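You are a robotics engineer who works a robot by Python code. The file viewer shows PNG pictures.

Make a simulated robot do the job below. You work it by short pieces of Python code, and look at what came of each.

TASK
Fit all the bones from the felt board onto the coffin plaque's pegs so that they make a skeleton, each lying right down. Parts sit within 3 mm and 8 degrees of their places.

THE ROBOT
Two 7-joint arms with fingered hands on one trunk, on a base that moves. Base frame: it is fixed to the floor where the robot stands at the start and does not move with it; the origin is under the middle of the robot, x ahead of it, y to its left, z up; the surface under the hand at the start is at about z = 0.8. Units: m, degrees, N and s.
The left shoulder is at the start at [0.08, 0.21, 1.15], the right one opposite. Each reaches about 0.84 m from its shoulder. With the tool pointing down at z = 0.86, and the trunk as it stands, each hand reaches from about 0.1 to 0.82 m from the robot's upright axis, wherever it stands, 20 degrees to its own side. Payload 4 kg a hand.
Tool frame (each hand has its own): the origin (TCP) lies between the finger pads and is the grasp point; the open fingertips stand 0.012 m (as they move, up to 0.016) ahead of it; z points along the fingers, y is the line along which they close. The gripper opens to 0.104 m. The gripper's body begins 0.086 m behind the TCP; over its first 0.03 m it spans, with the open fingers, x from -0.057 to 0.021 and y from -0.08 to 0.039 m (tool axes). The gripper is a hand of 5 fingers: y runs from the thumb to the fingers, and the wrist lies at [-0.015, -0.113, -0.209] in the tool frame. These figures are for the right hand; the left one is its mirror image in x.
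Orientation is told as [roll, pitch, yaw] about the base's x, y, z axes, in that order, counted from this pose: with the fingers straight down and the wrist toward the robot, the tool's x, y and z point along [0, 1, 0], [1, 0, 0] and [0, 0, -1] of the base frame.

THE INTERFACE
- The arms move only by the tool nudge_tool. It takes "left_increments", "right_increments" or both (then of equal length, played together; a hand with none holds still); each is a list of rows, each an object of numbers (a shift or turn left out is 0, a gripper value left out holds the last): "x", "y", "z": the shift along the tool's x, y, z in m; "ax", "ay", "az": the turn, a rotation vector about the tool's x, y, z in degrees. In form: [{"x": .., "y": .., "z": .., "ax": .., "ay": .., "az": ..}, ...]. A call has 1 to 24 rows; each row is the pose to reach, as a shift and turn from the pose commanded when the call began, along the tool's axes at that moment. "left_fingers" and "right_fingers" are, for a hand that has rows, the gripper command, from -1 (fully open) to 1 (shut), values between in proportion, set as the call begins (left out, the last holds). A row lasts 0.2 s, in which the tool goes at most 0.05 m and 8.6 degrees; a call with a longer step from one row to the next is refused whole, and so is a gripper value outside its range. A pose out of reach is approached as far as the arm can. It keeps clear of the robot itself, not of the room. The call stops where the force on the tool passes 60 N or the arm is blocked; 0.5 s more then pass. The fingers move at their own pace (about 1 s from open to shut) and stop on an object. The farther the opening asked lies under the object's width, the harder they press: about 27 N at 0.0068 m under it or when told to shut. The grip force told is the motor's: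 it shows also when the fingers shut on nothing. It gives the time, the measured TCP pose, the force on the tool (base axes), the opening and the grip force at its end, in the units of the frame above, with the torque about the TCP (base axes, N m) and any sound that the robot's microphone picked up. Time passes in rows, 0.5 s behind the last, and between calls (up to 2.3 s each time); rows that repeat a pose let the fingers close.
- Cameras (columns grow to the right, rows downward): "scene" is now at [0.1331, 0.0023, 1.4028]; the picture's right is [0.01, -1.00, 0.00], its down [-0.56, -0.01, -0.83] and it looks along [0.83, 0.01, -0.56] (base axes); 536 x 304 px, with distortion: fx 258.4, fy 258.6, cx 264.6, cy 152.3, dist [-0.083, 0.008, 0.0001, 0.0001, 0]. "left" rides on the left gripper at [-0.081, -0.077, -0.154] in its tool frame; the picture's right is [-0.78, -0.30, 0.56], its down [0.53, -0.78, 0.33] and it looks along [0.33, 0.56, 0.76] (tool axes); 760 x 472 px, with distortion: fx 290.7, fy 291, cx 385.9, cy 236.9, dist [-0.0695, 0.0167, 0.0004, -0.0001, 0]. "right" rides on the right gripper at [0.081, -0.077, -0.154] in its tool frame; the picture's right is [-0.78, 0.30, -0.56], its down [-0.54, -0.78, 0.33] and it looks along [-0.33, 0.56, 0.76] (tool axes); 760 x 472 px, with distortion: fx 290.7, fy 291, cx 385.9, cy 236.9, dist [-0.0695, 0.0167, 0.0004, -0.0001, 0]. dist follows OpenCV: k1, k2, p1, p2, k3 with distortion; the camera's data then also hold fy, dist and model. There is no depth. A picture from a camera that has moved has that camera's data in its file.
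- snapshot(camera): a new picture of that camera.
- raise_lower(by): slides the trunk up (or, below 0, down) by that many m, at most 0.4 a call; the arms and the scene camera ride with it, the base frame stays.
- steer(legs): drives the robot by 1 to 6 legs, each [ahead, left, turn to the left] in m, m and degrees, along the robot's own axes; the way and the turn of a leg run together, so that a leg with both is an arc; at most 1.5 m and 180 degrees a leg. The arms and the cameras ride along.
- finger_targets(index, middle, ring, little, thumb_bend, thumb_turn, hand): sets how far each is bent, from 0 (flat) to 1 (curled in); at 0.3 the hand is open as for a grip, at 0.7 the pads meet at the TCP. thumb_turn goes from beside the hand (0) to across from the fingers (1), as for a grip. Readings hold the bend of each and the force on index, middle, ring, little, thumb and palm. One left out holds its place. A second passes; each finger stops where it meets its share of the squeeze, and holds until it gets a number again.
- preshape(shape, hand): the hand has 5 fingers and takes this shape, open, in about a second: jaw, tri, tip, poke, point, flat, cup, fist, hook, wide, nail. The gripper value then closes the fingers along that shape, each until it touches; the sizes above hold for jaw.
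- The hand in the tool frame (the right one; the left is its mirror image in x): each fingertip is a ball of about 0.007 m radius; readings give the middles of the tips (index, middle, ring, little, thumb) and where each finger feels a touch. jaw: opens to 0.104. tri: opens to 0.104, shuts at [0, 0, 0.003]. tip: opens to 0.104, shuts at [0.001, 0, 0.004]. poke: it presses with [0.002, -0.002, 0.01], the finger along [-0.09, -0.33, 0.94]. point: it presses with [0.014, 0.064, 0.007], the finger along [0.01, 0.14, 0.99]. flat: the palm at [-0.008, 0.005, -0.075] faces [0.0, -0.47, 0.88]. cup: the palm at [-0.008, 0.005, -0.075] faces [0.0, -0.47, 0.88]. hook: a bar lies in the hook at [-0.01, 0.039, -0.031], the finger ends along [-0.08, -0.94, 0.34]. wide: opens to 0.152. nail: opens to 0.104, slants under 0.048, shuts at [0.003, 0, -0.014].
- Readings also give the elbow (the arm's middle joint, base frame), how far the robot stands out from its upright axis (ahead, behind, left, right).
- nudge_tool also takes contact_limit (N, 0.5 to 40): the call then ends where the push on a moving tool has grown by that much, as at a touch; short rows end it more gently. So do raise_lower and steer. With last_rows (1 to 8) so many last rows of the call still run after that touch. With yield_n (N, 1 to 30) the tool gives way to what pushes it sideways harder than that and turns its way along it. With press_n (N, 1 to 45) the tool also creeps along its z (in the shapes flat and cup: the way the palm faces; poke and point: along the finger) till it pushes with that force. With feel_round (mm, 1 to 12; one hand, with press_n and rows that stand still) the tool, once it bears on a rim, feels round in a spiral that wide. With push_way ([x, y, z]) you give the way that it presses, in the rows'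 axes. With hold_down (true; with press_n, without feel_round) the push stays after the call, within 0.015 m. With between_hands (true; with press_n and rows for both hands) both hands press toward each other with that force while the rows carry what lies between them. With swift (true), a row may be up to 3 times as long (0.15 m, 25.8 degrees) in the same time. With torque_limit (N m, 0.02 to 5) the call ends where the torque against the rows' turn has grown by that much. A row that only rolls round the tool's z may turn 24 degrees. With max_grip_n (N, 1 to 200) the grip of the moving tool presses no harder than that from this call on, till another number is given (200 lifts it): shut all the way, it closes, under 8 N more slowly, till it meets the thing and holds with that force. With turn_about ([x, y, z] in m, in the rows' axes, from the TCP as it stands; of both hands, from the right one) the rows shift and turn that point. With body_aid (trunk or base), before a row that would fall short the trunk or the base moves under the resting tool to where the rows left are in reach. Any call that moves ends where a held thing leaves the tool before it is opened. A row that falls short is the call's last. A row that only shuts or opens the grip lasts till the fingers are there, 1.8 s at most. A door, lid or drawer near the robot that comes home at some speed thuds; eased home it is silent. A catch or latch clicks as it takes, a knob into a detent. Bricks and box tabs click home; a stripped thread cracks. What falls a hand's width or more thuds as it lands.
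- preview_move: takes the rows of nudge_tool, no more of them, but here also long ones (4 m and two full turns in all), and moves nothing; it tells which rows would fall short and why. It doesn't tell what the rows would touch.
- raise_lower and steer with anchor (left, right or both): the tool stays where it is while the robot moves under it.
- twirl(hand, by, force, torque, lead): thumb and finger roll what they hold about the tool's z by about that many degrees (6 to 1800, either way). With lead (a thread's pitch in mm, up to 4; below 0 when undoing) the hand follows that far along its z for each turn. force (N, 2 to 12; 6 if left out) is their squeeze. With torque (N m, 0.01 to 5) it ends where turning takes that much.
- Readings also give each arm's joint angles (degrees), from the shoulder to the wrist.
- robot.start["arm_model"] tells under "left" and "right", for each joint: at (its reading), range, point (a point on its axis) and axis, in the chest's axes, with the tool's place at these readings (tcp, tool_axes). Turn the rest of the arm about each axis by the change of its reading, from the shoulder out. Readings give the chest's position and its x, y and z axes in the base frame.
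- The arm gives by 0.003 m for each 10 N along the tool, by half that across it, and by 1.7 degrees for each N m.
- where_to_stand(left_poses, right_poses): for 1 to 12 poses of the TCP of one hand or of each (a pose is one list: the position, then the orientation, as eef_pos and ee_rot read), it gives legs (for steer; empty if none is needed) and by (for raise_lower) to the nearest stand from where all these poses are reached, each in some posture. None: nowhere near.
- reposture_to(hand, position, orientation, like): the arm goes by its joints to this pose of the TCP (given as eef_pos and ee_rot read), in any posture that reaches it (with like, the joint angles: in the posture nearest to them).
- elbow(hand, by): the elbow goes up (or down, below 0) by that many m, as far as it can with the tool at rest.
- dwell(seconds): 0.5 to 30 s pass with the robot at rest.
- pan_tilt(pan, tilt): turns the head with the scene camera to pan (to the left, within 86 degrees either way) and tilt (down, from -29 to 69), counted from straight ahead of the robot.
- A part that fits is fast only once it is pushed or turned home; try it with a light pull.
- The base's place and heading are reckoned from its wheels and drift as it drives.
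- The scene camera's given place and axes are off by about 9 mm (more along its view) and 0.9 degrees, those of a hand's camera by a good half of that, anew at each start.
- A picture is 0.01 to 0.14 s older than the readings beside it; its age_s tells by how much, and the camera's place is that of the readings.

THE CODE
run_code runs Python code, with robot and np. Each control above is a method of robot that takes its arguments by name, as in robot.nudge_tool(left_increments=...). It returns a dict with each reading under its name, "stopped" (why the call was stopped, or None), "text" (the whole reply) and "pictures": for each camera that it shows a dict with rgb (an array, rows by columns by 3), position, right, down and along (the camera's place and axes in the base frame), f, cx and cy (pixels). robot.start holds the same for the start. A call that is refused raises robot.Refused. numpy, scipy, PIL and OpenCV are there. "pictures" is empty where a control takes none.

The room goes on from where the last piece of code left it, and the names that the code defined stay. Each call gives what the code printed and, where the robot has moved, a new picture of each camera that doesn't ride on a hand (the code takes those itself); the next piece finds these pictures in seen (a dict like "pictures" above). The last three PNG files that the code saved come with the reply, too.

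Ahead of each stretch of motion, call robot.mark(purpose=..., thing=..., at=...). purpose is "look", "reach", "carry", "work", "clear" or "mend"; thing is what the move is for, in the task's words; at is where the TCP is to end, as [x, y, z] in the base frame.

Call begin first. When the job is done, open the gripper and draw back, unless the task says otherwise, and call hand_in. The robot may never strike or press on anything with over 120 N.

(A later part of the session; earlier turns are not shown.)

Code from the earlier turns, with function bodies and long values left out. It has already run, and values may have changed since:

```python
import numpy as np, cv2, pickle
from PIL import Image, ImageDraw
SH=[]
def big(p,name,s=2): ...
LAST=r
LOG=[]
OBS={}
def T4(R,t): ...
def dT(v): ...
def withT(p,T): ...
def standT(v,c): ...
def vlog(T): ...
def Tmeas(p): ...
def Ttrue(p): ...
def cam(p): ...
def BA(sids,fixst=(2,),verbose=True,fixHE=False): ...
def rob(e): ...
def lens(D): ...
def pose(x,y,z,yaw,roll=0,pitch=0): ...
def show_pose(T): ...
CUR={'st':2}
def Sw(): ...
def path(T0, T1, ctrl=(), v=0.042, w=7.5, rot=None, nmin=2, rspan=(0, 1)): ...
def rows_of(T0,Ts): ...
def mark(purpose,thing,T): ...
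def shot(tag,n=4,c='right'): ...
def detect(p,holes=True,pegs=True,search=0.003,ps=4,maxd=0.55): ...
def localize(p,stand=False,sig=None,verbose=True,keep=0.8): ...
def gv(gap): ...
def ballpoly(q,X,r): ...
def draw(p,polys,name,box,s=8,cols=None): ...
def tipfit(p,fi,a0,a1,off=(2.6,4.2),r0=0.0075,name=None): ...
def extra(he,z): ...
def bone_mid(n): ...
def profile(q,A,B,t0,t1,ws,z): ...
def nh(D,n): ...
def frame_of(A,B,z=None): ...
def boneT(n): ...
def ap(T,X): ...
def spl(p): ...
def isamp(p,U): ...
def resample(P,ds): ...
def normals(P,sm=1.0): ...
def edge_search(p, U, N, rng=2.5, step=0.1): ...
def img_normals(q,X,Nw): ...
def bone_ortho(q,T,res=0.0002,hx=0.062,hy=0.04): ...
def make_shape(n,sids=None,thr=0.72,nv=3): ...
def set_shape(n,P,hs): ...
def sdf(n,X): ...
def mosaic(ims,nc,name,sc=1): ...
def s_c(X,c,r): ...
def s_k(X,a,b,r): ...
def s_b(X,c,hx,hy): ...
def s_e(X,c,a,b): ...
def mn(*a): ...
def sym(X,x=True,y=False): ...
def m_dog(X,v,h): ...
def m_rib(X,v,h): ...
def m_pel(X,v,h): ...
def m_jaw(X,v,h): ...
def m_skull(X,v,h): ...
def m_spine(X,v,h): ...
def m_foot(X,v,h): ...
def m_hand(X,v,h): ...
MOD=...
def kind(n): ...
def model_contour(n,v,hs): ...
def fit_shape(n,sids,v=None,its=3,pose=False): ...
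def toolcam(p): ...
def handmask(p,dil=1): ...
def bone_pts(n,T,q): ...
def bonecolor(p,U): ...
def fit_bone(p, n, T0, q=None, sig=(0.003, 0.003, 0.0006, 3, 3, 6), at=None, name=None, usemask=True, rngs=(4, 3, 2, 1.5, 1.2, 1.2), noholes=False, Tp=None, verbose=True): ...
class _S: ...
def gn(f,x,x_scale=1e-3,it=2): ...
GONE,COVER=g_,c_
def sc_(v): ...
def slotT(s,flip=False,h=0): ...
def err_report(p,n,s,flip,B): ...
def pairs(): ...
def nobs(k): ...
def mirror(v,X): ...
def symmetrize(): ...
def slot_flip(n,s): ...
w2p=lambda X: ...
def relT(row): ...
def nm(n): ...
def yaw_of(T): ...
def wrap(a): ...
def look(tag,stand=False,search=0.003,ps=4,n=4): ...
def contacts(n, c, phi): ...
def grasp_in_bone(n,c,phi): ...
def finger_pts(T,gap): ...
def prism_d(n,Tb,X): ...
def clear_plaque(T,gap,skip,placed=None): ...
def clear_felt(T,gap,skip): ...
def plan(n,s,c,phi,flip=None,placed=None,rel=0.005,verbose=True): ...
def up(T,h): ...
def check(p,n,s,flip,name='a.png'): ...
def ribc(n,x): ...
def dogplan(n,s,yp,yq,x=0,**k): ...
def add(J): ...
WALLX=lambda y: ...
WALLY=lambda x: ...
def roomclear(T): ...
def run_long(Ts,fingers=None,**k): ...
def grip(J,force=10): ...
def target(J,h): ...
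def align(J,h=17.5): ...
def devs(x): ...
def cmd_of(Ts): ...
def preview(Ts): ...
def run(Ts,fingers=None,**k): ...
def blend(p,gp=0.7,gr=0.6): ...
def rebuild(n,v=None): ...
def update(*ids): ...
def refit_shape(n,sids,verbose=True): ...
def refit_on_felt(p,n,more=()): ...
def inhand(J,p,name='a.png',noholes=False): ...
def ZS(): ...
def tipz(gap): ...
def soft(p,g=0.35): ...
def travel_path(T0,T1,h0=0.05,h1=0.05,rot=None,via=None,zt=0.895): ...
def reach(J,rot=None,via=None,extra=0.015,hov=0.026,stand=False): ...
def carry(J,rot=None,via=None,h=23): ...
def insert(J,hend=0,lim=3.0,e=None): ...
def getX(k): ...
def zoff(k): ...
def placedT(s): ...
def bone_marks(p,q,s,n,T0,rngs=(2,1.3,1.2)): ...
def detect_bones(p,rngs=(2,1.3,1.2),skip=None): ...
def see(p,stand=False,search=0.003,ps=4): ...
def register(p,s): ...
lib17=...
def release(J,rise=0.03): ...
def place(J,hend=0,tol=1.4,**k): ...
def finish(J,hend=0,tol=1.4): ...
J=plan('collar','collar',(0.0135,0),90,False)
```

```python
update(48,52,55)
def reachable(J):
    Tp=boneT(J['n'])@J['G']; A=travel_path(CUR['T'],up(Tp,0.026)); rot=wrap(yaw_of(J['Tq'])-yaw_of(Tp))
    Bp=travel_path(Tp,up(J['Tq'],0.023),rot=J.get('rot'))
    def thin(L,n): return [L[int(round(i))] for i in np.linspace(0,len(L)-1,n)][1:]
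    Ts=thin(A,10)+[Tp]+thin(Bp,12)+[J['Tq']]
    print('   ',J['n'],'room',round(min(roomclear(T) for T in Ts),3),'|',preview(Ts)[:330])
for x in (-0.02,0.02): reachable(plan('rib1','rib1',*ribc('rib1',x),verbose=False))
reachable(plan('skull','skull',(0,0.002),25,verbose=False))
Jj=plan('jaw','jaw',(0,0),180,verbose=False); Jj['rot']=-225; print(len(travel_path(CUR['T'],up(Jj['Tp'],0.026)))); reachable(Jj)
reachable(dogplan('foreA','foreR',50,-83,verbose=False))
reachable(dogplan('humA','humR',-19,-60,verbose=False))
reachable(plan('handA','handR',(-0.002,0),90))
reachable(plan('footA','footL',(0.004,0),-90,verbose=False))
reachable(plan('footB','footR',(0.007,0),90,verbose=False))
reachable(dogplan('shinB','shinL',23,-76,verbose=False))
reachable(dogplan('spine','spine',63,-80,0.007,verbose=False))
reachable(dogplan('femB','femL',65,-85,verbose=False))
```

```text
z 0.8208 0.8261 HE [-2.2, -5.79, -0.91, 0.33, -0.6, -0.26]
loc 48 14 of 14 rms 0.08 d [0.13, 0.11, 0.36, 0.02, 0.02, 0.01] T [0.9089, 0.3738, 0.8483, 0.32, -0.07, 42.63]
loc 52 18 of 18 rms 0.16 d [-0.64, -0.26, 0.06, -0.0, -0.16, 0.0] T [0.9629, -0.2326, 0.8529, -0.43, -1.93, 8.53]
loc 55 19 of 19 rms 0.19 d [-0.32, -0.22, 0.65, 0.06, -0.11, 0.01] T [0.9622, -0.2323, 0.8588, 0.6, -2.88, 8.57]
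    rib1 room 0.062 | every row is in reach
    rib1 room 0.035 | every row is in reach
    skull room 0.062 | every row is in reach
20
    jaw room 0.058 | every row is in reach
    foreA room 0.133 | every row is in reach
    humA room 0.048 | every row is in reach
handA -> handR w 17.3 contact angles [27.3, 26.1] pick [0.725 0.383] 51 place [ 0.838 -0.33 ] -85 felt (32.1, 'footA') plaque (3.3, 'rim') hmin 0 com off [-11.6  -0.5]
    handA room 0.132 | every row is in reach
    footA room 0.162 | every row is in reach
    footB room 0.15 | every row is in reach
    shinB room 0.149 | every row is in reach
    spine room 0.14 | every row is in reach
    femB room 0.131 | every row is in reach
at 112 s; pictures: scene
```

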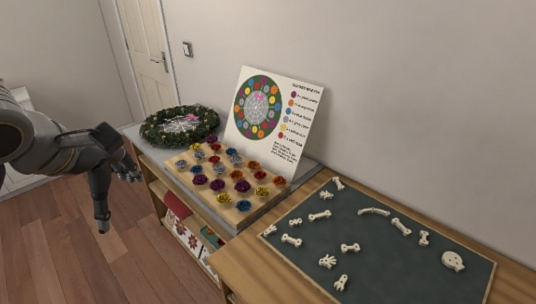

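```python
for x in (0.016,0.020,0.024,0.028,0.032):
    J=plan('rib1','rib1',*ribc('rib1',x),verbose=False); G=up(J['G'],0.0009)
    print(x,[(h,clear_plaque(slotT('rib1',False,h/1000)@G,J['w']-0.003,'rib1')[0],clear_plaque(slotT('rib1',False,h/1000)@G,J['w']+0.004,'rib1')) for h in (6,8,9,10)])
```

```text
0.016 [(6, 0.5, (-1.9, 'rib2')), (8, 1.8, (-0.2, 'rib2')), (9, 2.6, (0.7, 'rib2')), (10, 3.3, (1.6, 'rib2'))]
0.02 [(6, 0.4, (-2.1, 'rib2')), (8, 1.7, (-0.3, 'rib2')), (9, 2.5, (0.6, 'rib2')), (10, 3.2, (1.5, 'rib2'))]
0.024 [(6, 0.4, (-2.1, 'rib2')), (8, 1.7, (-0.3, 'rib2')), (9, 2.4, (0.6, 'rib2')), (10, 3.2, (1.5, 'rib2'))]
0.028 [(6, 0.4, (-2.1, 'rib2')), (8, 1.7, (-0.4, 'rib2')), (9, 2.4, (0.5, 'rib2')), (10, 3.2, (1.5, 'rib2'))]
0.032 [(6, 0.3, (-2.2, 'rib2')), (8, 1.6, (-0.4, 'rib2')), (9, 2.3, (0.5, 'rib2')), (10, 3.1, (1.4, 'rib2'))]
at 112 s; pictures: none, as the robot has not moved
```

```python
J=plan('rib1','rib1',*ribc('rib1',0.018),rel=0.0035); J['G']=up(J['G'],0.0005); J['tight']=True
p=reach(J); Image.open('a.png').save('b.png'); print(LAST['chest position'])
```

```text
rib1 -> rib1 w 8.8 contact angles [-0.2, 3.4] pick [1.016 0.376] 29 place [ 0.944 -0.24 ] -3 felt (36.4, 'humA') plaque (-5.8, 'rib2') hmin 10 com off [17.2 -8.9]
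run 17 rows; stopped None | off [0.1, 1.2, -0.6, -0.2, 0.2, 0.2] | F [-0.7, -0.1, 0.1] gap 0.0217 grip 0.0 q [16, 63, -8, 24, 3, -50, 7] elb [0.68, 0.13, 1.06] t 116.9 
loc 56 9 of 9 rms 0.17 d [-0.06, 0.3, 0.29, -0.04, -0.02, -0.03] T [1.0171, 0.3772, 0.8483, 0.21, -0.22, 29.1]
   marks {'h': 9, 'p': 0, 'b': 0}
   actual-aimed [0.8, 1.1, 0.0] [0.29, -0.09, -0.17]  actual-commanded [0.8, 1.1, 0.0] [0.29, -0.09, -0.17]
shape rib1 [6.85, 4.34, -0.27] hole r 3.00 shift [0.01, -0.04] -0.04
fit rib1 pts 320 of 328 rms 0.20 move [0.19, 0.17, -0.49, -0.73, -0.53, -0.08] sd [0.09, 0.08, 0.29, 0.31, 0.27, 0.08]
[0.248, 0.0854, 1.2109]
at 117 s; pictures: scene, a.png, b.png
```

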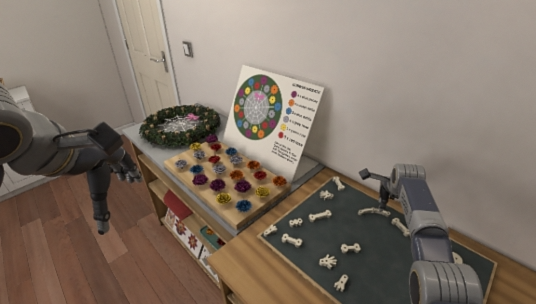

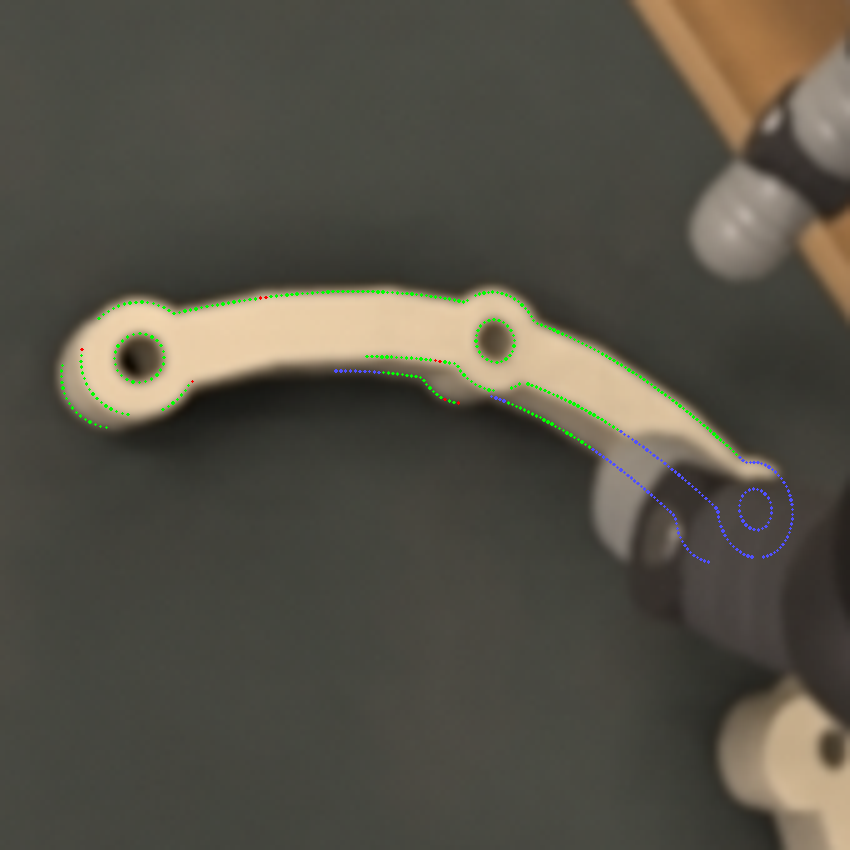

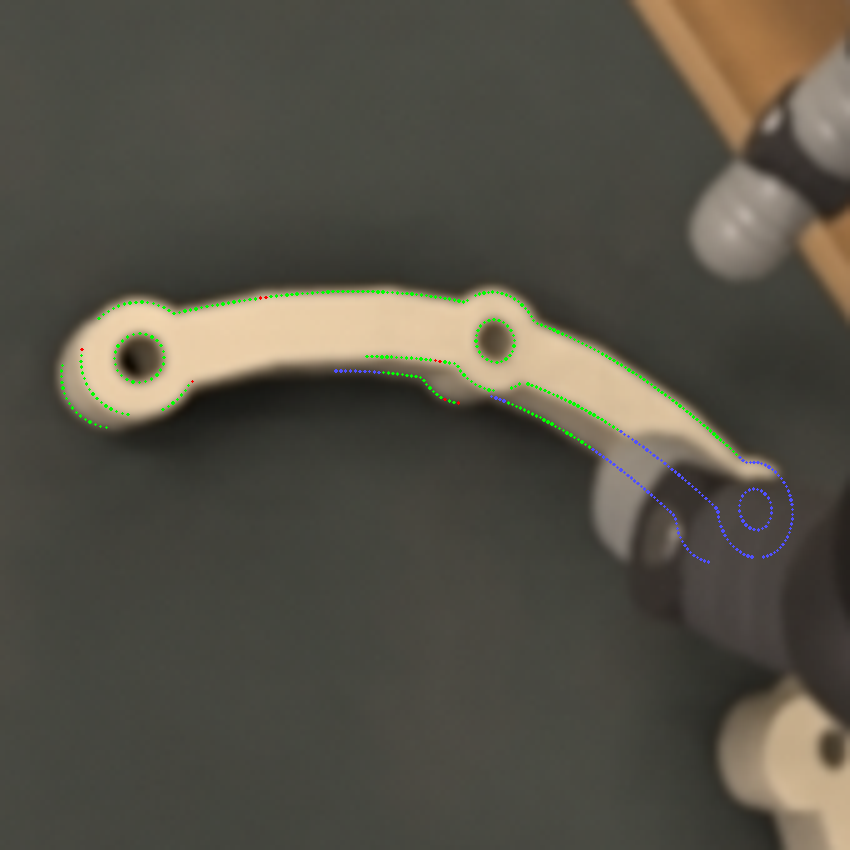

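```python
def m_rib(X,v,h):
    X=sym(X); L=h[-1][0]; H=h[1][1]; t=np.linspace(0,1,4); P=np.c_[L*t,H*(1-t*t)+v[2]*4*t*t*(1-t*t)]
    return mn(s_c(X,(L,0),v[0]),s_c(X,(0,H),v[0]),*[s_k(X,P[i],P[i+1],v[1]) for i in range(3)])
MOD['rib']=(m_rib,MOD['rib'][1])
for n,i in (('rib1',56),('rib2',34),('rib3',41)):
    rebuild(n,[6.85,4.4,0]); refit_on_felt(SH[i],n)
G0=J['G']; J=plan('rib1','rib1',*ribc('rib1',0.0205),rel=0.0035); J['G']=up(J['G'],0.0005); J['tight']=True; J['open']=J['w']+0.015
print(preview([boneT('rib1')@J['G']]))
p=grip(J)
```

```text
shape rib1 [6.84, 4.35, -0.07] hole r 3.00 shift [-0.02, 0.05] 0.03
fit rib1 pts 315 of 316 rms 0.12 move [0.14, 0.15, -0.43, -0.34, -0.29, -0.02] sd [0.08, 0.08, 0.27, 0.28, 0.25, 0.08]
shape rib2 [6.81, 4.4, -0.07] hole r 3.00 shift [-0.02, 0.02] 0.0
fit rib2 pts 311 of 313 rms 0.13 move [0.15, 0.12, -0.44, -0.04, -0.08, 0.07] sd [0.1, 0.06, 0.28, 0.29, 0.21, 0.06]
shape rib3 [6.83, 4.42, 0.04] hole r 2.98 shift [-0.03, 0.01] -0.03
fit rib3 pts 387 of 392 rms 0.13 move [0.18, -0.17, -0.35, -0.97, 0.15, -0.04] sd [0.08, 0.1, 0.24, 0.26, 0.2, 0.11]
rib1 -> rib1 w 8.7 contact angles [-6.9, 1.2] pick [1.018 0.374] 27 place [ 0.943 -0.243] -5 felt (34.2, 'humA') plaque (-6.0, 'rib2') hmin 10 com off [19.5 -9.3]
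every row is in reach
run 4 rows; stopped None | off [-2.2, -0.5, -1.5, 0.2, -0.0, -0.3] | F [0.5, 0.1, 1.2] gap 0.0217 grip 0.0 q [16, 63, -8, 19, 2, -45, 9] elb [0.68, 0.13, 1.06] t 118.0 
loc 57 6 of 6 rms 0.16 d [0.67, 1.06, 0.18, -0.06, 0.05, 0.02] T [1.0178, 0.374, 0.8235, 0.12, 0.1, 27.78]
   marks {'h': 6, 'p': 0, 'b': 0}
   actual-aimed [0.3, 0.3, 1.3] [0.06, 0.14, 0.32]  actual-commanded [0.5, 0.5, 1.3] [0.18, 0.11, 0.24]
run 1 rows; stopped None | off [-1.0, -0.2, 0.4, 0.1, 0.0, 0.2] | F [0.4, -0.2, -1.0] gap 0.0217 grip 0.1 q [16, 63, -9, 19, 2, -45, 10] elb [0.68, 0.13, 1.06] t 118.7 
loc 58 6 of 6 rms 0.15 d [-0.1, 0.1, -0.1, -0.01, 0.01, 0.0] T [1.0174, 0.3738, 0.8219, 0.07, 0.08, 27.32]
   marks {'h': 6, 'p': 0, 'b': 0}
   actual-aimed [-0.1, 0.1, -0.3] [0.03, 0.11, -0.14]  actual-commanded [0.3, 0.5, 0.8] [0.2, 0.21, 0.09]
run 3 rows; stopped None | off [-1.4, -0.2, 0.4, 0.1, -0.0, 0.1] | F [0.7, -0.4, -0.1] gap 0.0041 grip 10.5 q [16, 63, -9, 19, 2, -45, 10] elb [0.68, 0.13, 1.06] t 120.6 
[9.9, 0.1, 0.1, 0.0, 9.9, 0.0] [0.0018, 0.0074, 0.0037] [-0.0019, -0.0119, 0.0032] [[0.0009, 0.0019, 0.0034], None, None, None, [0.0005, -0.0064, 0.0031]]
loc 59 6 of 6 rms 0.15 d [-0.14, 0.04, -0.1, 0.0, -0.0, 0.02] T [1.0174, 0.3734, 0.8217, 0.07, 0.1, 27.29]
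   marks {'h': 6, 'p': 0, 'b': 0}
   actual-aimed [-0.0, -0.3, -0.3] [-0.0, 0.06, -0.09]  actual-commanded [0.3, 0.1, 0.6] [0.18, 0.21, 0.05]
fit rib1 pts 54 of 77 rms 0.22 move [3.61, -1.79, 0.01, -10.04, -7.94, -2.05] sd [0.24, 0.11, 0.24, 0.64, 1.26, 0.56]
at 121 s; pictures: scene, a.png
```

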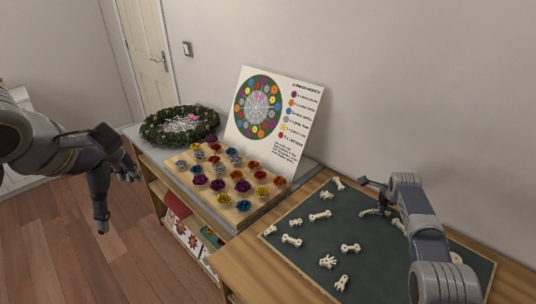

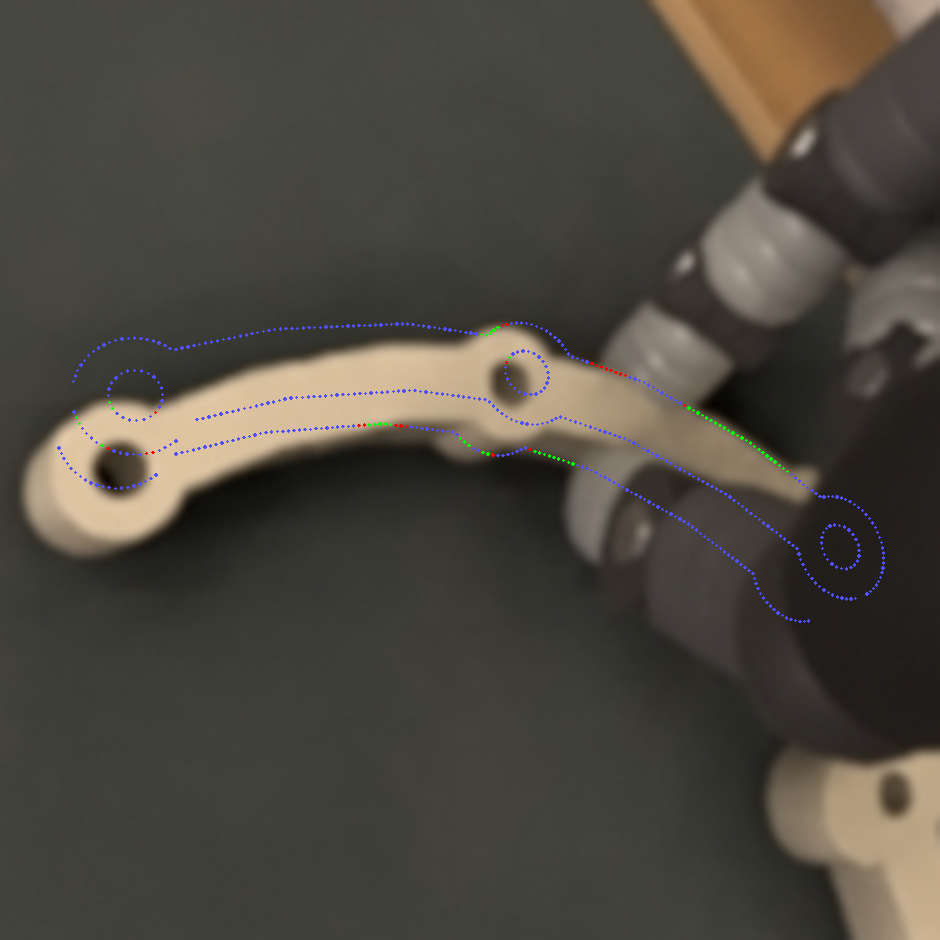

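```python
lib18=r'''
def fit_held(J,p,B,name='a.png',noholes=False):
    at=np.r_[J['G'][:2,3],-0.003]; A=T4(np.eye(3),at); Ai=np.linalg.inv(A); kw=dict(Tp=J['B0'],sig=(0.003,0.003,0.00025,3,3,8),at=at,noholes=noholes)
    best=None
    for a in (0,3,-3,6,-6,9,-9,13,-13):
        T=fit_bone(p,J['n'],B@A@dT([0,0,0,0,0,np.radians(a)])@Ai,verbose=False,**kw); X,good,w,e=FITINFO; sc=good.sum()
        if best is None or sc>best[0]: best=(sc,T)
        if sc>0.88*(w>0).sum() and sc>0.42*len(X): break
    return fit_bone(p,J['n'],best[1],name=name,rngs=(1.5,1.2),**kw)
def inhand(J,p,name='a.png',noholes=False):
    J['B']=fit_held(J,p,J['B'],name,noholes); return err_report(p,J['n'],J['s'],J['flip'],J['B'])
def grip(J,force=10):
    n=J['n']; Tg=boneT(n)@J['G']; mark('reach',nm(n),Tg)
    r=run(path(CUR['T'],up(Tg,-0.0004),v=0.011)); GONE.add(n); p=look('beside '+n)
    e=(np.linalg.inv(Tg)@Ttrue(p))[:3,3]
    if abs(e[0])>0.002 or abs(e[1])>0.002 or e[2]<-0.0011 or e[2]>0.0017 or r['right_ft_force'][2]>3:
        CUR['T']=Ttrue(p); r=run([Tg]); p=look('beside '+n)
    r=run([CUR['T']]*3,fingers=1,max_grip_n=force); print(r['right_finger forces'],r['right_fingertips'][0],r['right_fingertips'][4],r.get('right_touch'))
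    p=look('gripped '+n); J['B0']=np.linalg.inv(Ttrue(p))@boneT(n); J['B']=fit_held(J,p,J['B0']); CUR['held']=J; return p
'''
open('lib18.py','w').write(lib18); exec(lib18)
J['B']=fit_held(J,SH[59],J['B0'])
```

```text
fit rib1 pts 289 of 295 rms 0.14 move [-0.26, -1.37, 0.16, -3.65, -0.29, 6.97] sd [0.08, 0.05, 0.14, 0.26, 0.18, 0.05]
at 121 s; pictures: a.png
```

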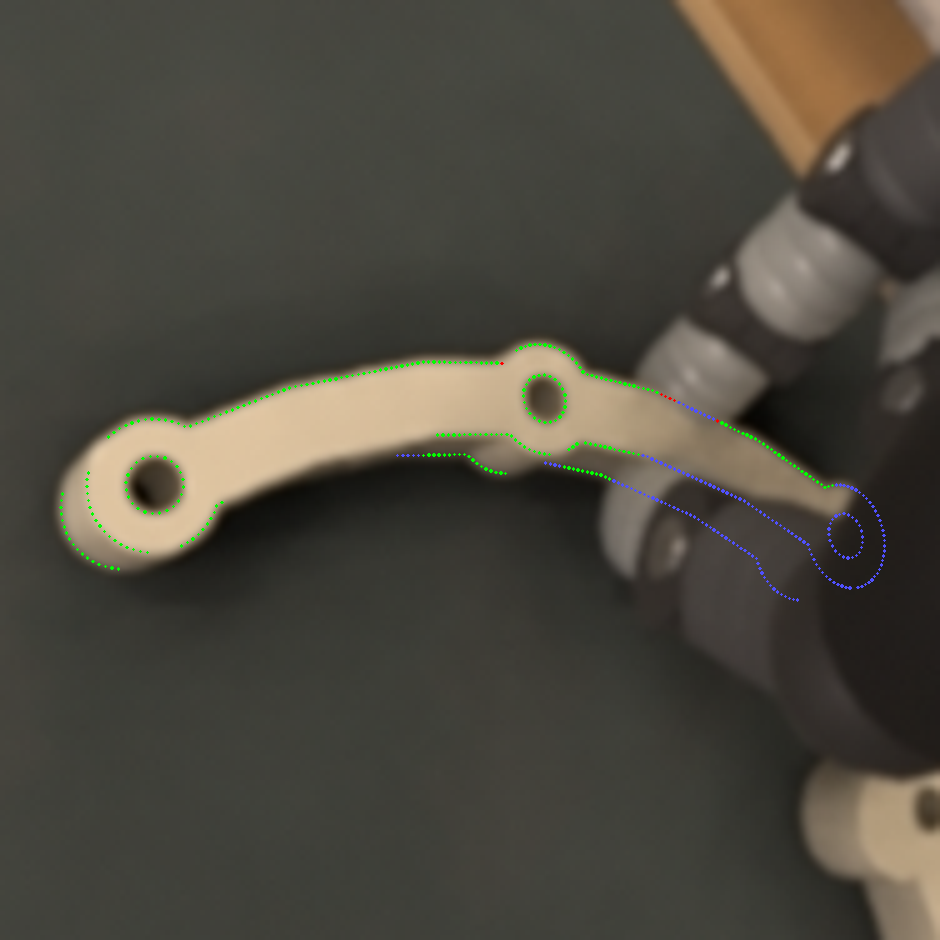

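```python
e=carry(J); assert np.abs(e[:,:2]).max()<8 and e[:,2].min()>17.5
e=align(J); print(LAST['right_fingertips'][0],LAST['right_fingertips'][4])
cc=(J['G']@dT([0.0007,-0.0006,0,0,0,0]))[:3,3]; oy=ap(J['B'],cc)[1]+0.0003; print(oy)
for h in (7,8,9,10): print(h,clear_plaque(target(J,h)@dT([0,oy,0,0,0,0]),J['w']-0.003,'rib1'),clear_plaque(target(J,h)@dT([0,oy,0,0,0,0]),J['w']+0.004,'rib1'),clear_plaque(target(J,h),J['w']+0.004,'rib1'))
```

```text
run 17 rows; stopped None | off [0.7, -0.9, -0.9, 0.1, 0.2, 0.1] | F [-0.9, -0.4, 0.0] gap 0.0029 grip 9.9 q [74, 34, 11, 73, 12, -71, -26] elb [0.6, -0.07, 0.95] t 124.9 
loc 60 15 of 15 rms 0.14 d [0.25, 0.04, 0.07, 0.0, -0.19, -0.03] T [0.9437, -0.2425, 0.8533, 1.54, -3.16, -11.95]
   marks {'h': 0, 'p': 11, 'b': 4}
   actual-aimed [-0.5, 0.8, 0.0] [0.03, 0.09, -0.08]  actual-commanded [-0.5, 0.8, 0.0] [0.03, 0.09, -0.08]
fit rib1 pts 328 of 335 rms 0.15 move [-0.63, -0.87, -0.09, -5.89, 0.02, 1.34] sd [0.08, 0.06, 0.15, 0.21, 0.2, 0.08]
hole bottoms - pegs (dx,dy,height) [[6.14, 3.28, 23.95], [1.9, 1.29, 22.92], [-2.96, 2.03, 23.05]] tilt [ 2.4 -0.4]
run 2 rows; stopped None | off [-1.1, -0.5, -0.4, -0.1, 0.1, 0.0] | F [0.4, -0.8, -0.9] gap 0.0028 grip 9.9 q [76, 34, 12, 72, 18, -70, -34] elb [0.59, -0.07, 0.95] t 125.8 
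loc 61 13 of 13 rms 0.17 d [-0.57, 1.23, 0.42, -0.03, -0.08, -0.02] T [0.9432, -0.244, 0.8482, 1.74, -5.75, -6.3]
   marks {'h': 0, 'p': 9, 'b': 4}
   actual-aimed [-0.4, -0.3, 0.2] [0.04, -0.2, -0.03]  actual-commanded [-0.5, -0.1, 0.2] [0.06, -0.15, -0.07]
fit rib1 pts 333 of 343 rms 0.15 move [-0.77, -0.88, -0.01, -5.79, 0.29, 1.88] sd [0.08, 0.06, 0.15, 0.21, 0.19, 0.07]
hole bottoms - pegs (dx,dy,height) [[-0.98, -0.35, 17.96], [-0.45, -0.12, 17.84], [-0.14, -0.2, 17.57]] tilt [-0.2 -0.3]
[0.0017, 0.007, 0.0049] [0.001, -0.0116, 0.0034]
-0.0007561030380538233
7 (-0.0, 'rib2') (-3.0, 'rib2') (-2.4, 'rib2')
8 (0.5, 'rib2') (-2.2, 'rib2') (-1.7, 'rib2')
9 (1.1, 'rib2') (-1.4, 'rib2') (-0.9, 'rib2')
10 (1.8, 'rib2') (-0.5, 'rib2') (-0.1, 'rib2')
at 126 s; pictures: scene, a.png
```

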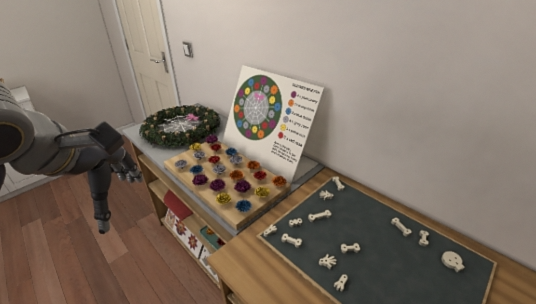

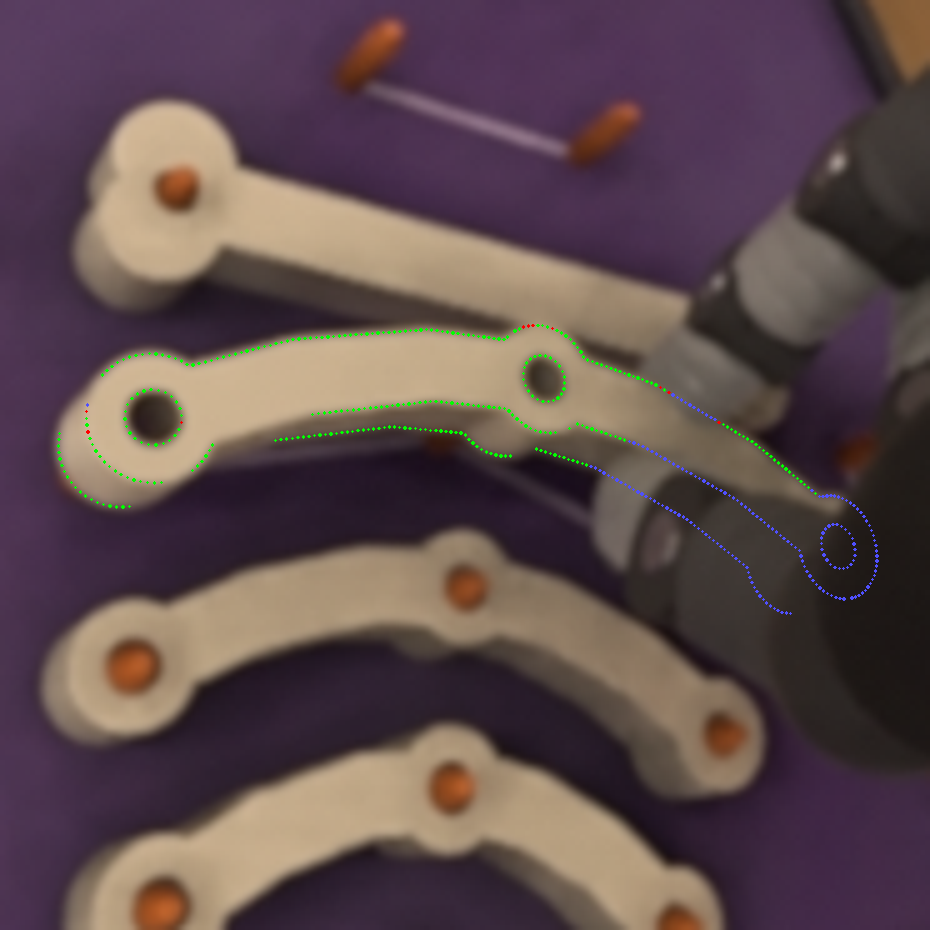

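```python
e=insert(J,9.3,e=e)
```

```text
end height 9.3
run 7 rows; stopped stopped in row 5 (right hand): the force on the tool changed by as much as was asked; the commanded pose now lies on the row's line, as far along as the tool got | off [0.3, 0.7, -6.7, 0.0, -0.1, -0.0] | F [0.8, 0.4, 0.3] gap 0.0035 grip 10.2 q [75, 34, 12, 72, 17, -69, -34] elb [0.59, -0.07, 0.95] t 127.3 
[10.3, 0.0, 0.0, 0.0, 10.0, 0.1]
loc 62 13 of 13 rms 0.16 d [0.21, -0.19, 0.44, -0.01, -0.09, -0.01] T [0.9436, -0.2433, 0.8466, 1.29, -5.49, -6.8]
   marks {'h': 0, 'p': 9, 'b': 4}
   actual-aimed [-0.1, 0.4, 0.1] [-0.01, 0.01, -0.0]  actual-commanded [-0.1, 0.4, 0.1] [-0.09, 0.0, -0.07]
fit rib1 pts 293 of 296 rms 0.14 move [-1.13, -0.56, 0.0, -6.99, 0.51, 6.73] sd [0.08, 0.06, 0.16, 0.22, 0.19, 0.06]
hole bottoms - pegs (dx,dy,height) [[-5.34, -1.39, 16.36], [-1.68, 0.67, 16.09], [2.26, 0.35, 16.46]] tilt [1.2 0.4]
at 127 s; pictures: scene, a.png
```

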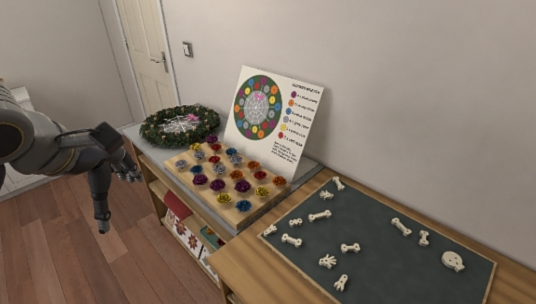

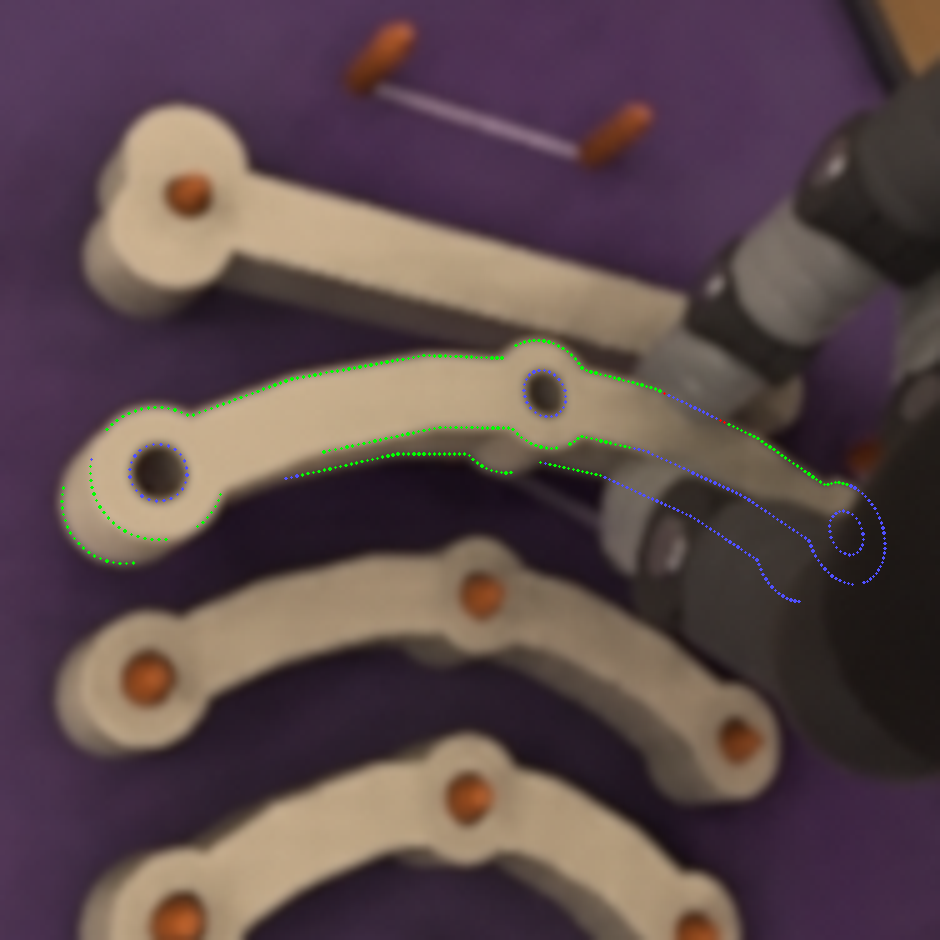

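```python
COVER.discard('rib1')
print(LAST['right_fingertips'][0],LAST['right_fingertips'][4],LAST['right_touch'],LAST['right_bend'])
for l in LOG[-5:]: print(l[2]['clock'],l[2]['right_fingertips'][0],l[2]['right_fingertips'][4],l[2]['right_bend'],l[2].get('right_touch'))
p=shot('rest rib1'); see(p); e=inhand(J,p)
```

```text
[0.0031, 0.0077, 0.0052] [0.0001, -0.0107, 0.0018] [[0.0029, 0.0027, 0.0045], None, None, None, [0.0002, -0.0058, 0.0032]] [0.68, 1.0, 1.0, 1.0, 0.66, 1.0]
118.7 [0.0003, 0.0187, 0.0041] [0.0005, -0.0203, 0.0028] [0.6, 0.93, 0.95, 0.96, 0.61, 1.0] None
120.6 [0.0018, 0.0074, 0.0037] [-0.0019, -0.0119, 0.0032] [0.69, 0.99, 1.0, 1.0, 0.66, 1.0] [[0.0009, 0.0019, 0.0034], None, None, None, [0.0005, -0.0064, 0.0031]]
124.9 [0.0001, 0.0064, 0.0054] [0.0017, -0.0114, 0.0029] [0.68, 1.0, 1.0, 1.0, 0.67, 1.0] [[0.0011, 0.0025, 0.004], None, None, None, [0.0016, -0.0062, 0.0034]]
125.8 [0.0017, 0.007, 0.0049] [0.001, -0.0116, 0.0034] [0.68, 1.0, 1.0, 1.0, 0.66, 1.0] [[0.002, 0.003, 0.0047], None, None, None, [0.0006, -0.0053, 0.0032]]
127.3 [0.0031, 0.0077, 0.0052] [0.0001, -0.0107, 0.0018] [0.68, 1.0, 1.0, 1.0, 0.66, 1.0] [[0.0029, 0.0027, 0.0045], None, None, None, [0.0002, -0.0058, 0.0032]]
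loc 63 13 of 13 rms 0.16 d [0.21, -0.19, 0.45, -0.01, -0.09, -0.01] T [0.9436, -0.2433, 0.8466, 1.29, -5.49, -6.8]
   marks {'h': 0, 'p': 9, 'b': 4}
fit rib1 pts 344 of 346 rms 0.16 move [-1.16, -0.56, 0.01, -7.06, 0.58, 6.76] sd [0.08, 0.05, 0.14, 0.2, 0.18, 0.06]
hole bottoms - pegs (dx,dy,height) [[-5.39, -1.36, 16.47], [-1.71, 0.7, 16.12], [2.26, 0.38, 16.45]] tilt [1.3 0.4]
at 127 s; pictures: a.png
```

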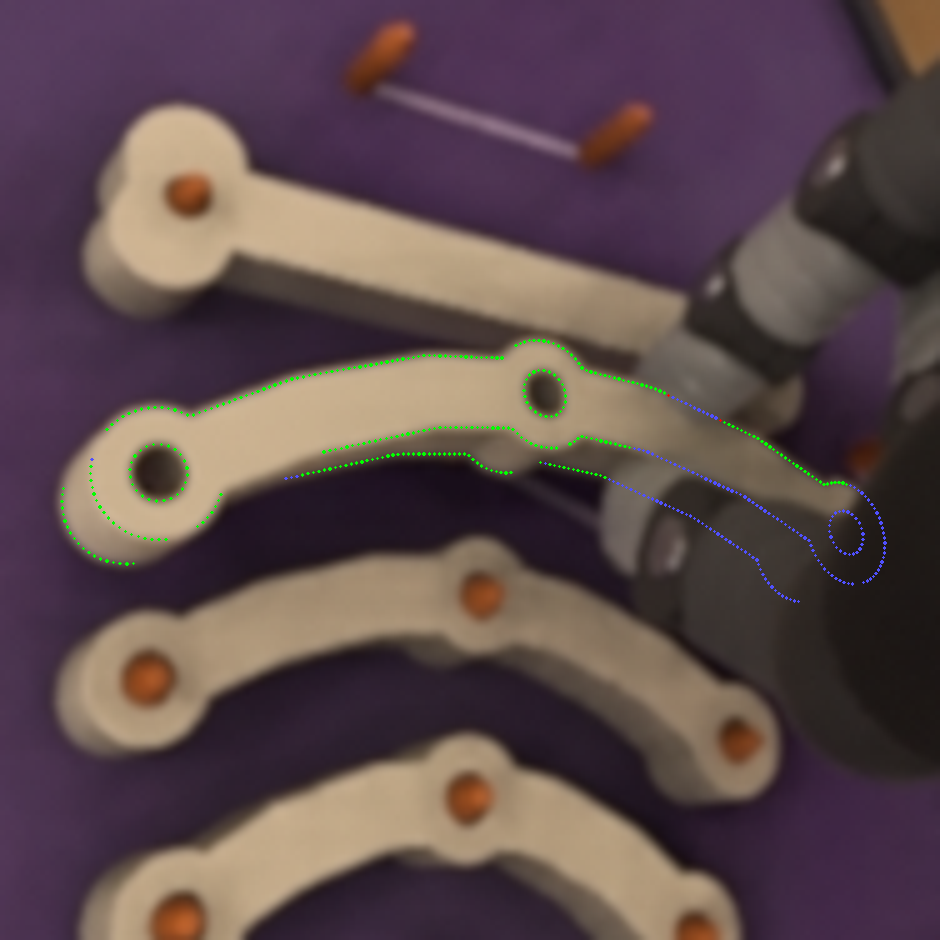

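```python
mark('mend','rib bone',target(J,17.8))
T0=CUR['T']; r=run([up(T0,0.0015),target(J,18.0),target(J,17.8)])
p=look('tips rib1'); e=inhand(J,p); print(LAST['right_fingertips'][0],LAST['right_fingertips'][4])
```

```text
run 3 rows; stopped None | off [-0.4, -0.7, 1.6, 0.2, 0.3, 0.1] | F [0.5, -0.9, -0.2] gap 0.003 grip 9.9 q [74, 32, 12, 74, 15, -67, -28] elb [0.58, -0.06, 0.95] t 128.1 
loc 64 14 of 14 rms 0.16 d [-0.22, 0.67, -0.84, -0.03, -0.17, -0.03] T [0.9426, -0.2442, 0.8471, 1.99, -6.64, -11.78]
   marks {'h': 0, 'p': 10, 'b': 4}
   actual-aimed [-0.6, 0.0, -1.2] [0.21, 0.09, -0.02]  actual-commanded [-0.6, 0.0, -1.2] [0.12, 0.09, -0.09]
fit rib1 pts 324 of 331 rms 0.16 move [-1.17, -0.67, -0.05, -6.61, 1.14, 6.7] sd [0.08, 0.05, 0.14, 0.22, 0.18, 0.06]
hole bottoms - pegs (dx,dy,height) [[-0.58, 0.16, 17.38], [-0.49, 0.16, 16.87], [-0.65, 0.14, 16.15]] tilt [-0.3 -0.8]
[0.0031, 0.0077, 0.0052] [0.0016, -0.0112, 0.002]
at 128 s; pictures: scene, a.png
```

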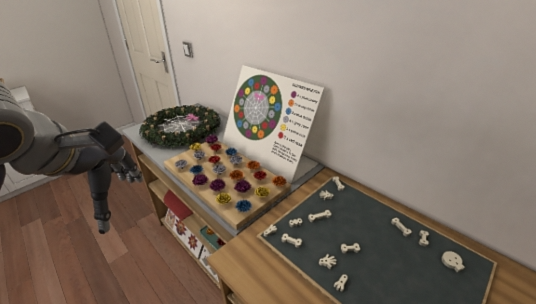

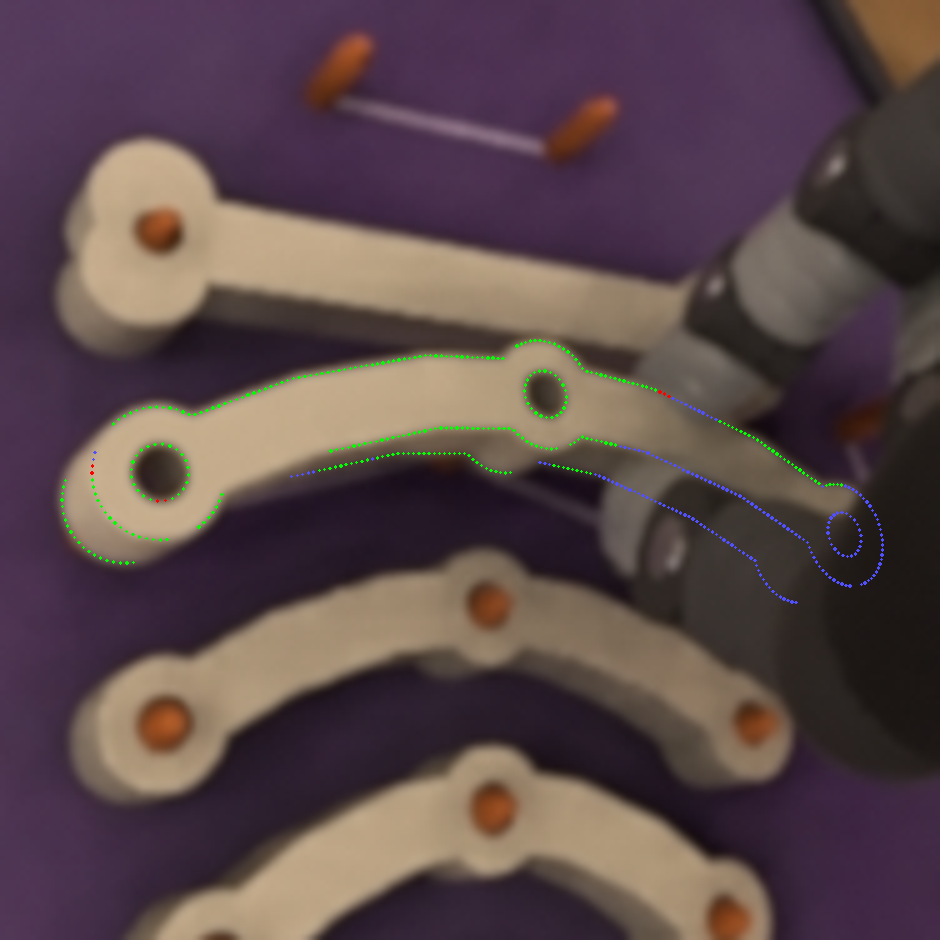

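```python
e=insert(J,9.3,e=e); print(LAST['right_fingertips'][0],LAST['right_fingertips'][4],LAST['right_touch'])
```

```text
end height 9.3
run 6 rows; stopped None | off [-0.2, 0.6, -1.3, -0.1, 0.3, 0.1] | F [-0.4, -1.0, 0.3] gap 0.0023 grip 9.9 q [74, 31, 12, 74, 15, -65, -28] elb [0.58, -0.06, 0.95] t 129.7 
[9.4, 0.0, 0.1, 0.2, 10.6, 0.1]
loc 65 14 of 14 rms 0.14 d [0.53, -0.6, 0.92, -0.05, -0.14, 0.0] T [0.9436, -0.2443, 0.8404, 1.27, -6.74, -11.67]
   marks {'h': 0, 'p': 10, 'b': 4}
   actual-aimed [0.3, -0.1, 0.6] [0.1, -0.24, -0.02]  actual-commanded [-0.0, -0.1, -0.0] [0.13, -0.19, -0.09]
fit rib1 pts 248 of 254 rms 0.15 move [-1.51, -0.85, -0.15, -6.26, 1.64, 6.63] sd [0.08, 0.06, 0.16, 0.26, 0.19, 0.06]
hole bottoms - pegs (dx,dy,height) [[0.27, 0.35, 10.31], [0.35, 0.34, 10.04], [0.17, 0.32, 9.45]] tilt [-0.5 -0.6]
[0.0031, 0.0077, 0.0052] [0.0014, -0.0119, 0.0033] [[0.0025, 0.0035, 0.0039], None, None, None, [0.0021, -0.0062, 0.0028]]
at 130 s; pictures: scene, a.png
```

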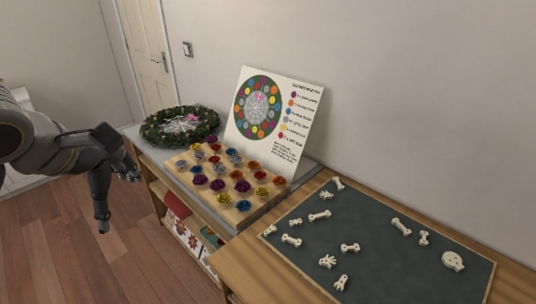

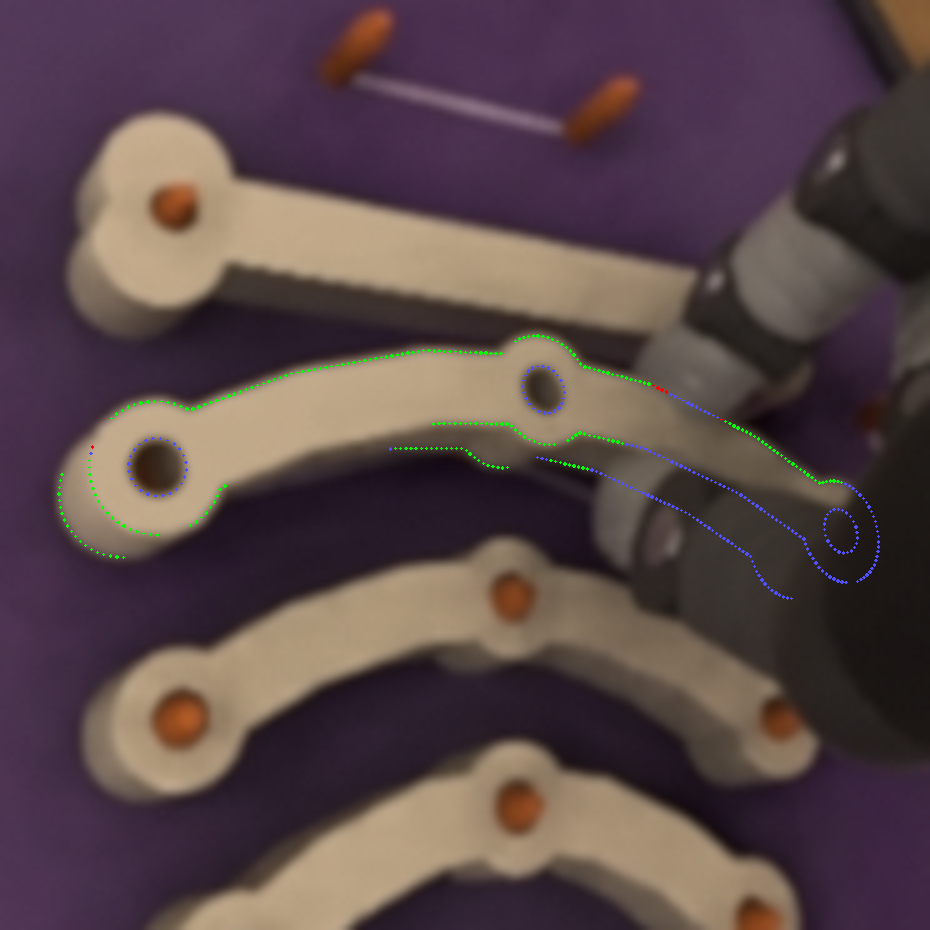

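```python
J['rel']=0.0045
p=release(J,0.024)
```

```text
pinch middle off by -0.9
run 4 rows; stopped None | off [-2.7, 0.4, -0.1, -0.1, 0.2, 0.1] | F [1.2, 0.2, 0.7] gap 0.0146 grip 0.0 q [74, 33, 12, 76, 14, -69, -27] elb [0.59, -0.06, 0.95] t 131.8 
loc 66 16 of 19 rms 0.15 d [0.79, 0.3, 0.01, 0.0, -0.13, -0.06] T [0.9426, -0.2441, 0.8641, 1.28, -6.69, -11.68]
   marks {'h': 0, 'p': 11, 'b': 5}
   actual-aimed [-0.0, -0.0, -0.1] [0.07, -0.06, -0.02]  actual-commanded [-0.1, -0.1, -0.2] [0.13, -0.12, -0.08]
fit rib1 pts 255 of 255 rms 0.12 move [0.43, 0.04, -0.51, -0.19, -0.32, 0.07] sd [0.1, 0.11, 0.33, 0.38, 0.3, 0.09]
hole bottoms - pegs (dx,dy,height) [[0.03, -0.49, -0.77], [0.21, -0.45, -0.56], [0.15, -0.49, -0.25]] tilt [0.1 0.4]
at 132 s; pictures: scene, a.png
```

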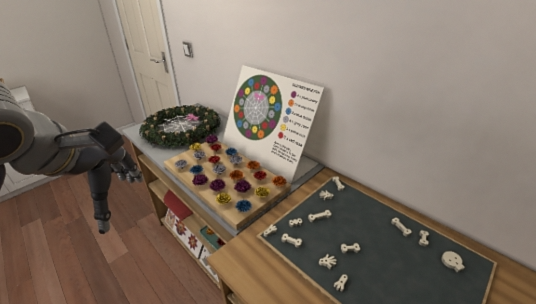

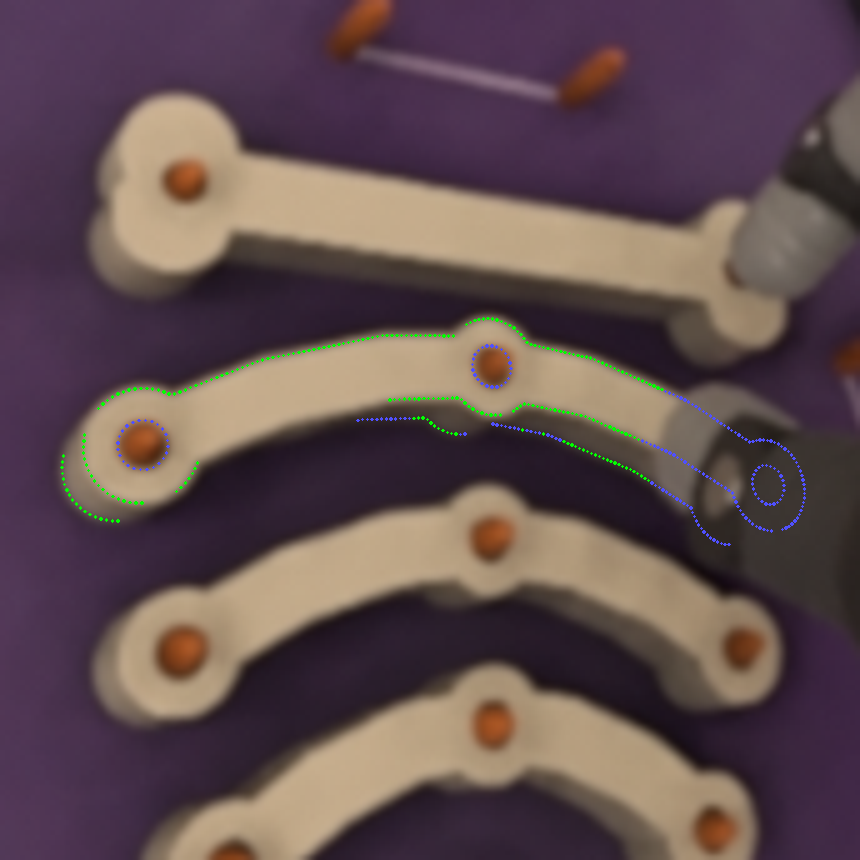

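```python
def rereg(p,s):
    for O in OBS.values():
        for k in [k for k in O if k[0]=='b' and k[1]==s]: del O[k]
    register(p,s)
rereg(SH[66],'rib2'); update(56,60,66)
J=plan('jaw','jaw',(0,0),180)
p=reach(J,extra=0.014); big(p,'right.png')
```

```text
z 0.8207 0.826 HE [-2.22, -5.81, -0.83, 0.32, -0.59, -0.26]
loc 56 9 of 9 rms 0.06 d [-0.13, 0.26, 0.26, -0.03, 0.0, -0.02] T [1.0171, 0.3772, 0.8483, 0.24, -0.21, 29.09]
loc 60 15 of 15 rms 0.12 d [0.18, 0.01, 0.05, 0.0, -0.17, -0.02] T [0.9436, -0.2426, 0.8534, 1.56, -3.16, -11.96]
loc 66 21 of 21 rms 0.11 d [0.73, 0.26, -0.01, -0.01, -0.11, -0.05] T [0.9425, -0.2442, 0.8641, 1.3, -6.7, -11.68]
jaw -> jaw w 52.8 contact angles [0.0, -0.0] pick [0.708 0.183] 146 place [ 0.992 -0.213] -79 felt (95.6, 'footA') plaque (11.4, 'collar') hmin 0 com off [-5.6 -0.6]
run 23 rows; stopped None | off [2.1, -0.3, 0.9, -0.1, 0.2, 0.1] | F [0.1, -0.1, 0.1] gap 0.0695 grip 0.1 q [72, 43, -70, 87, 78, -103, -89] elb [0.63, -0.1, 0.98] t 136.7 
loc 67 2 of 2 rms 0.10 d [-0.08, -0.77, -0.32, -0.01, -0.0, -0.0] T [0.7077, 0.1812, 0.8468, 0.26, -0.07, 146.21]
   marks {'h': 2, 'p': 0, 'b': 0}
   actual-aimed [-0.6, -1.7, -0.9] [-0.18, 0.2, -0.1]  actual-commanded [-0.6, -1.7, -0.9] [-0.18, 0.2, -0.1]
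shape jaw [5.84, 12.02, 10.93, 5.84] hole r 2.99 shift [-0.05, -0.09] 0.09
fit jaw pts 247 of 248 rms 0.15 move [0.28, -0.35, 0.76, -0.7, -0.25, -0.11] sd [0.16, 0.22, 0.45, 0.34, 0.36, 0.21]
at 137 s; pictures: scene, a.png, right.png
```

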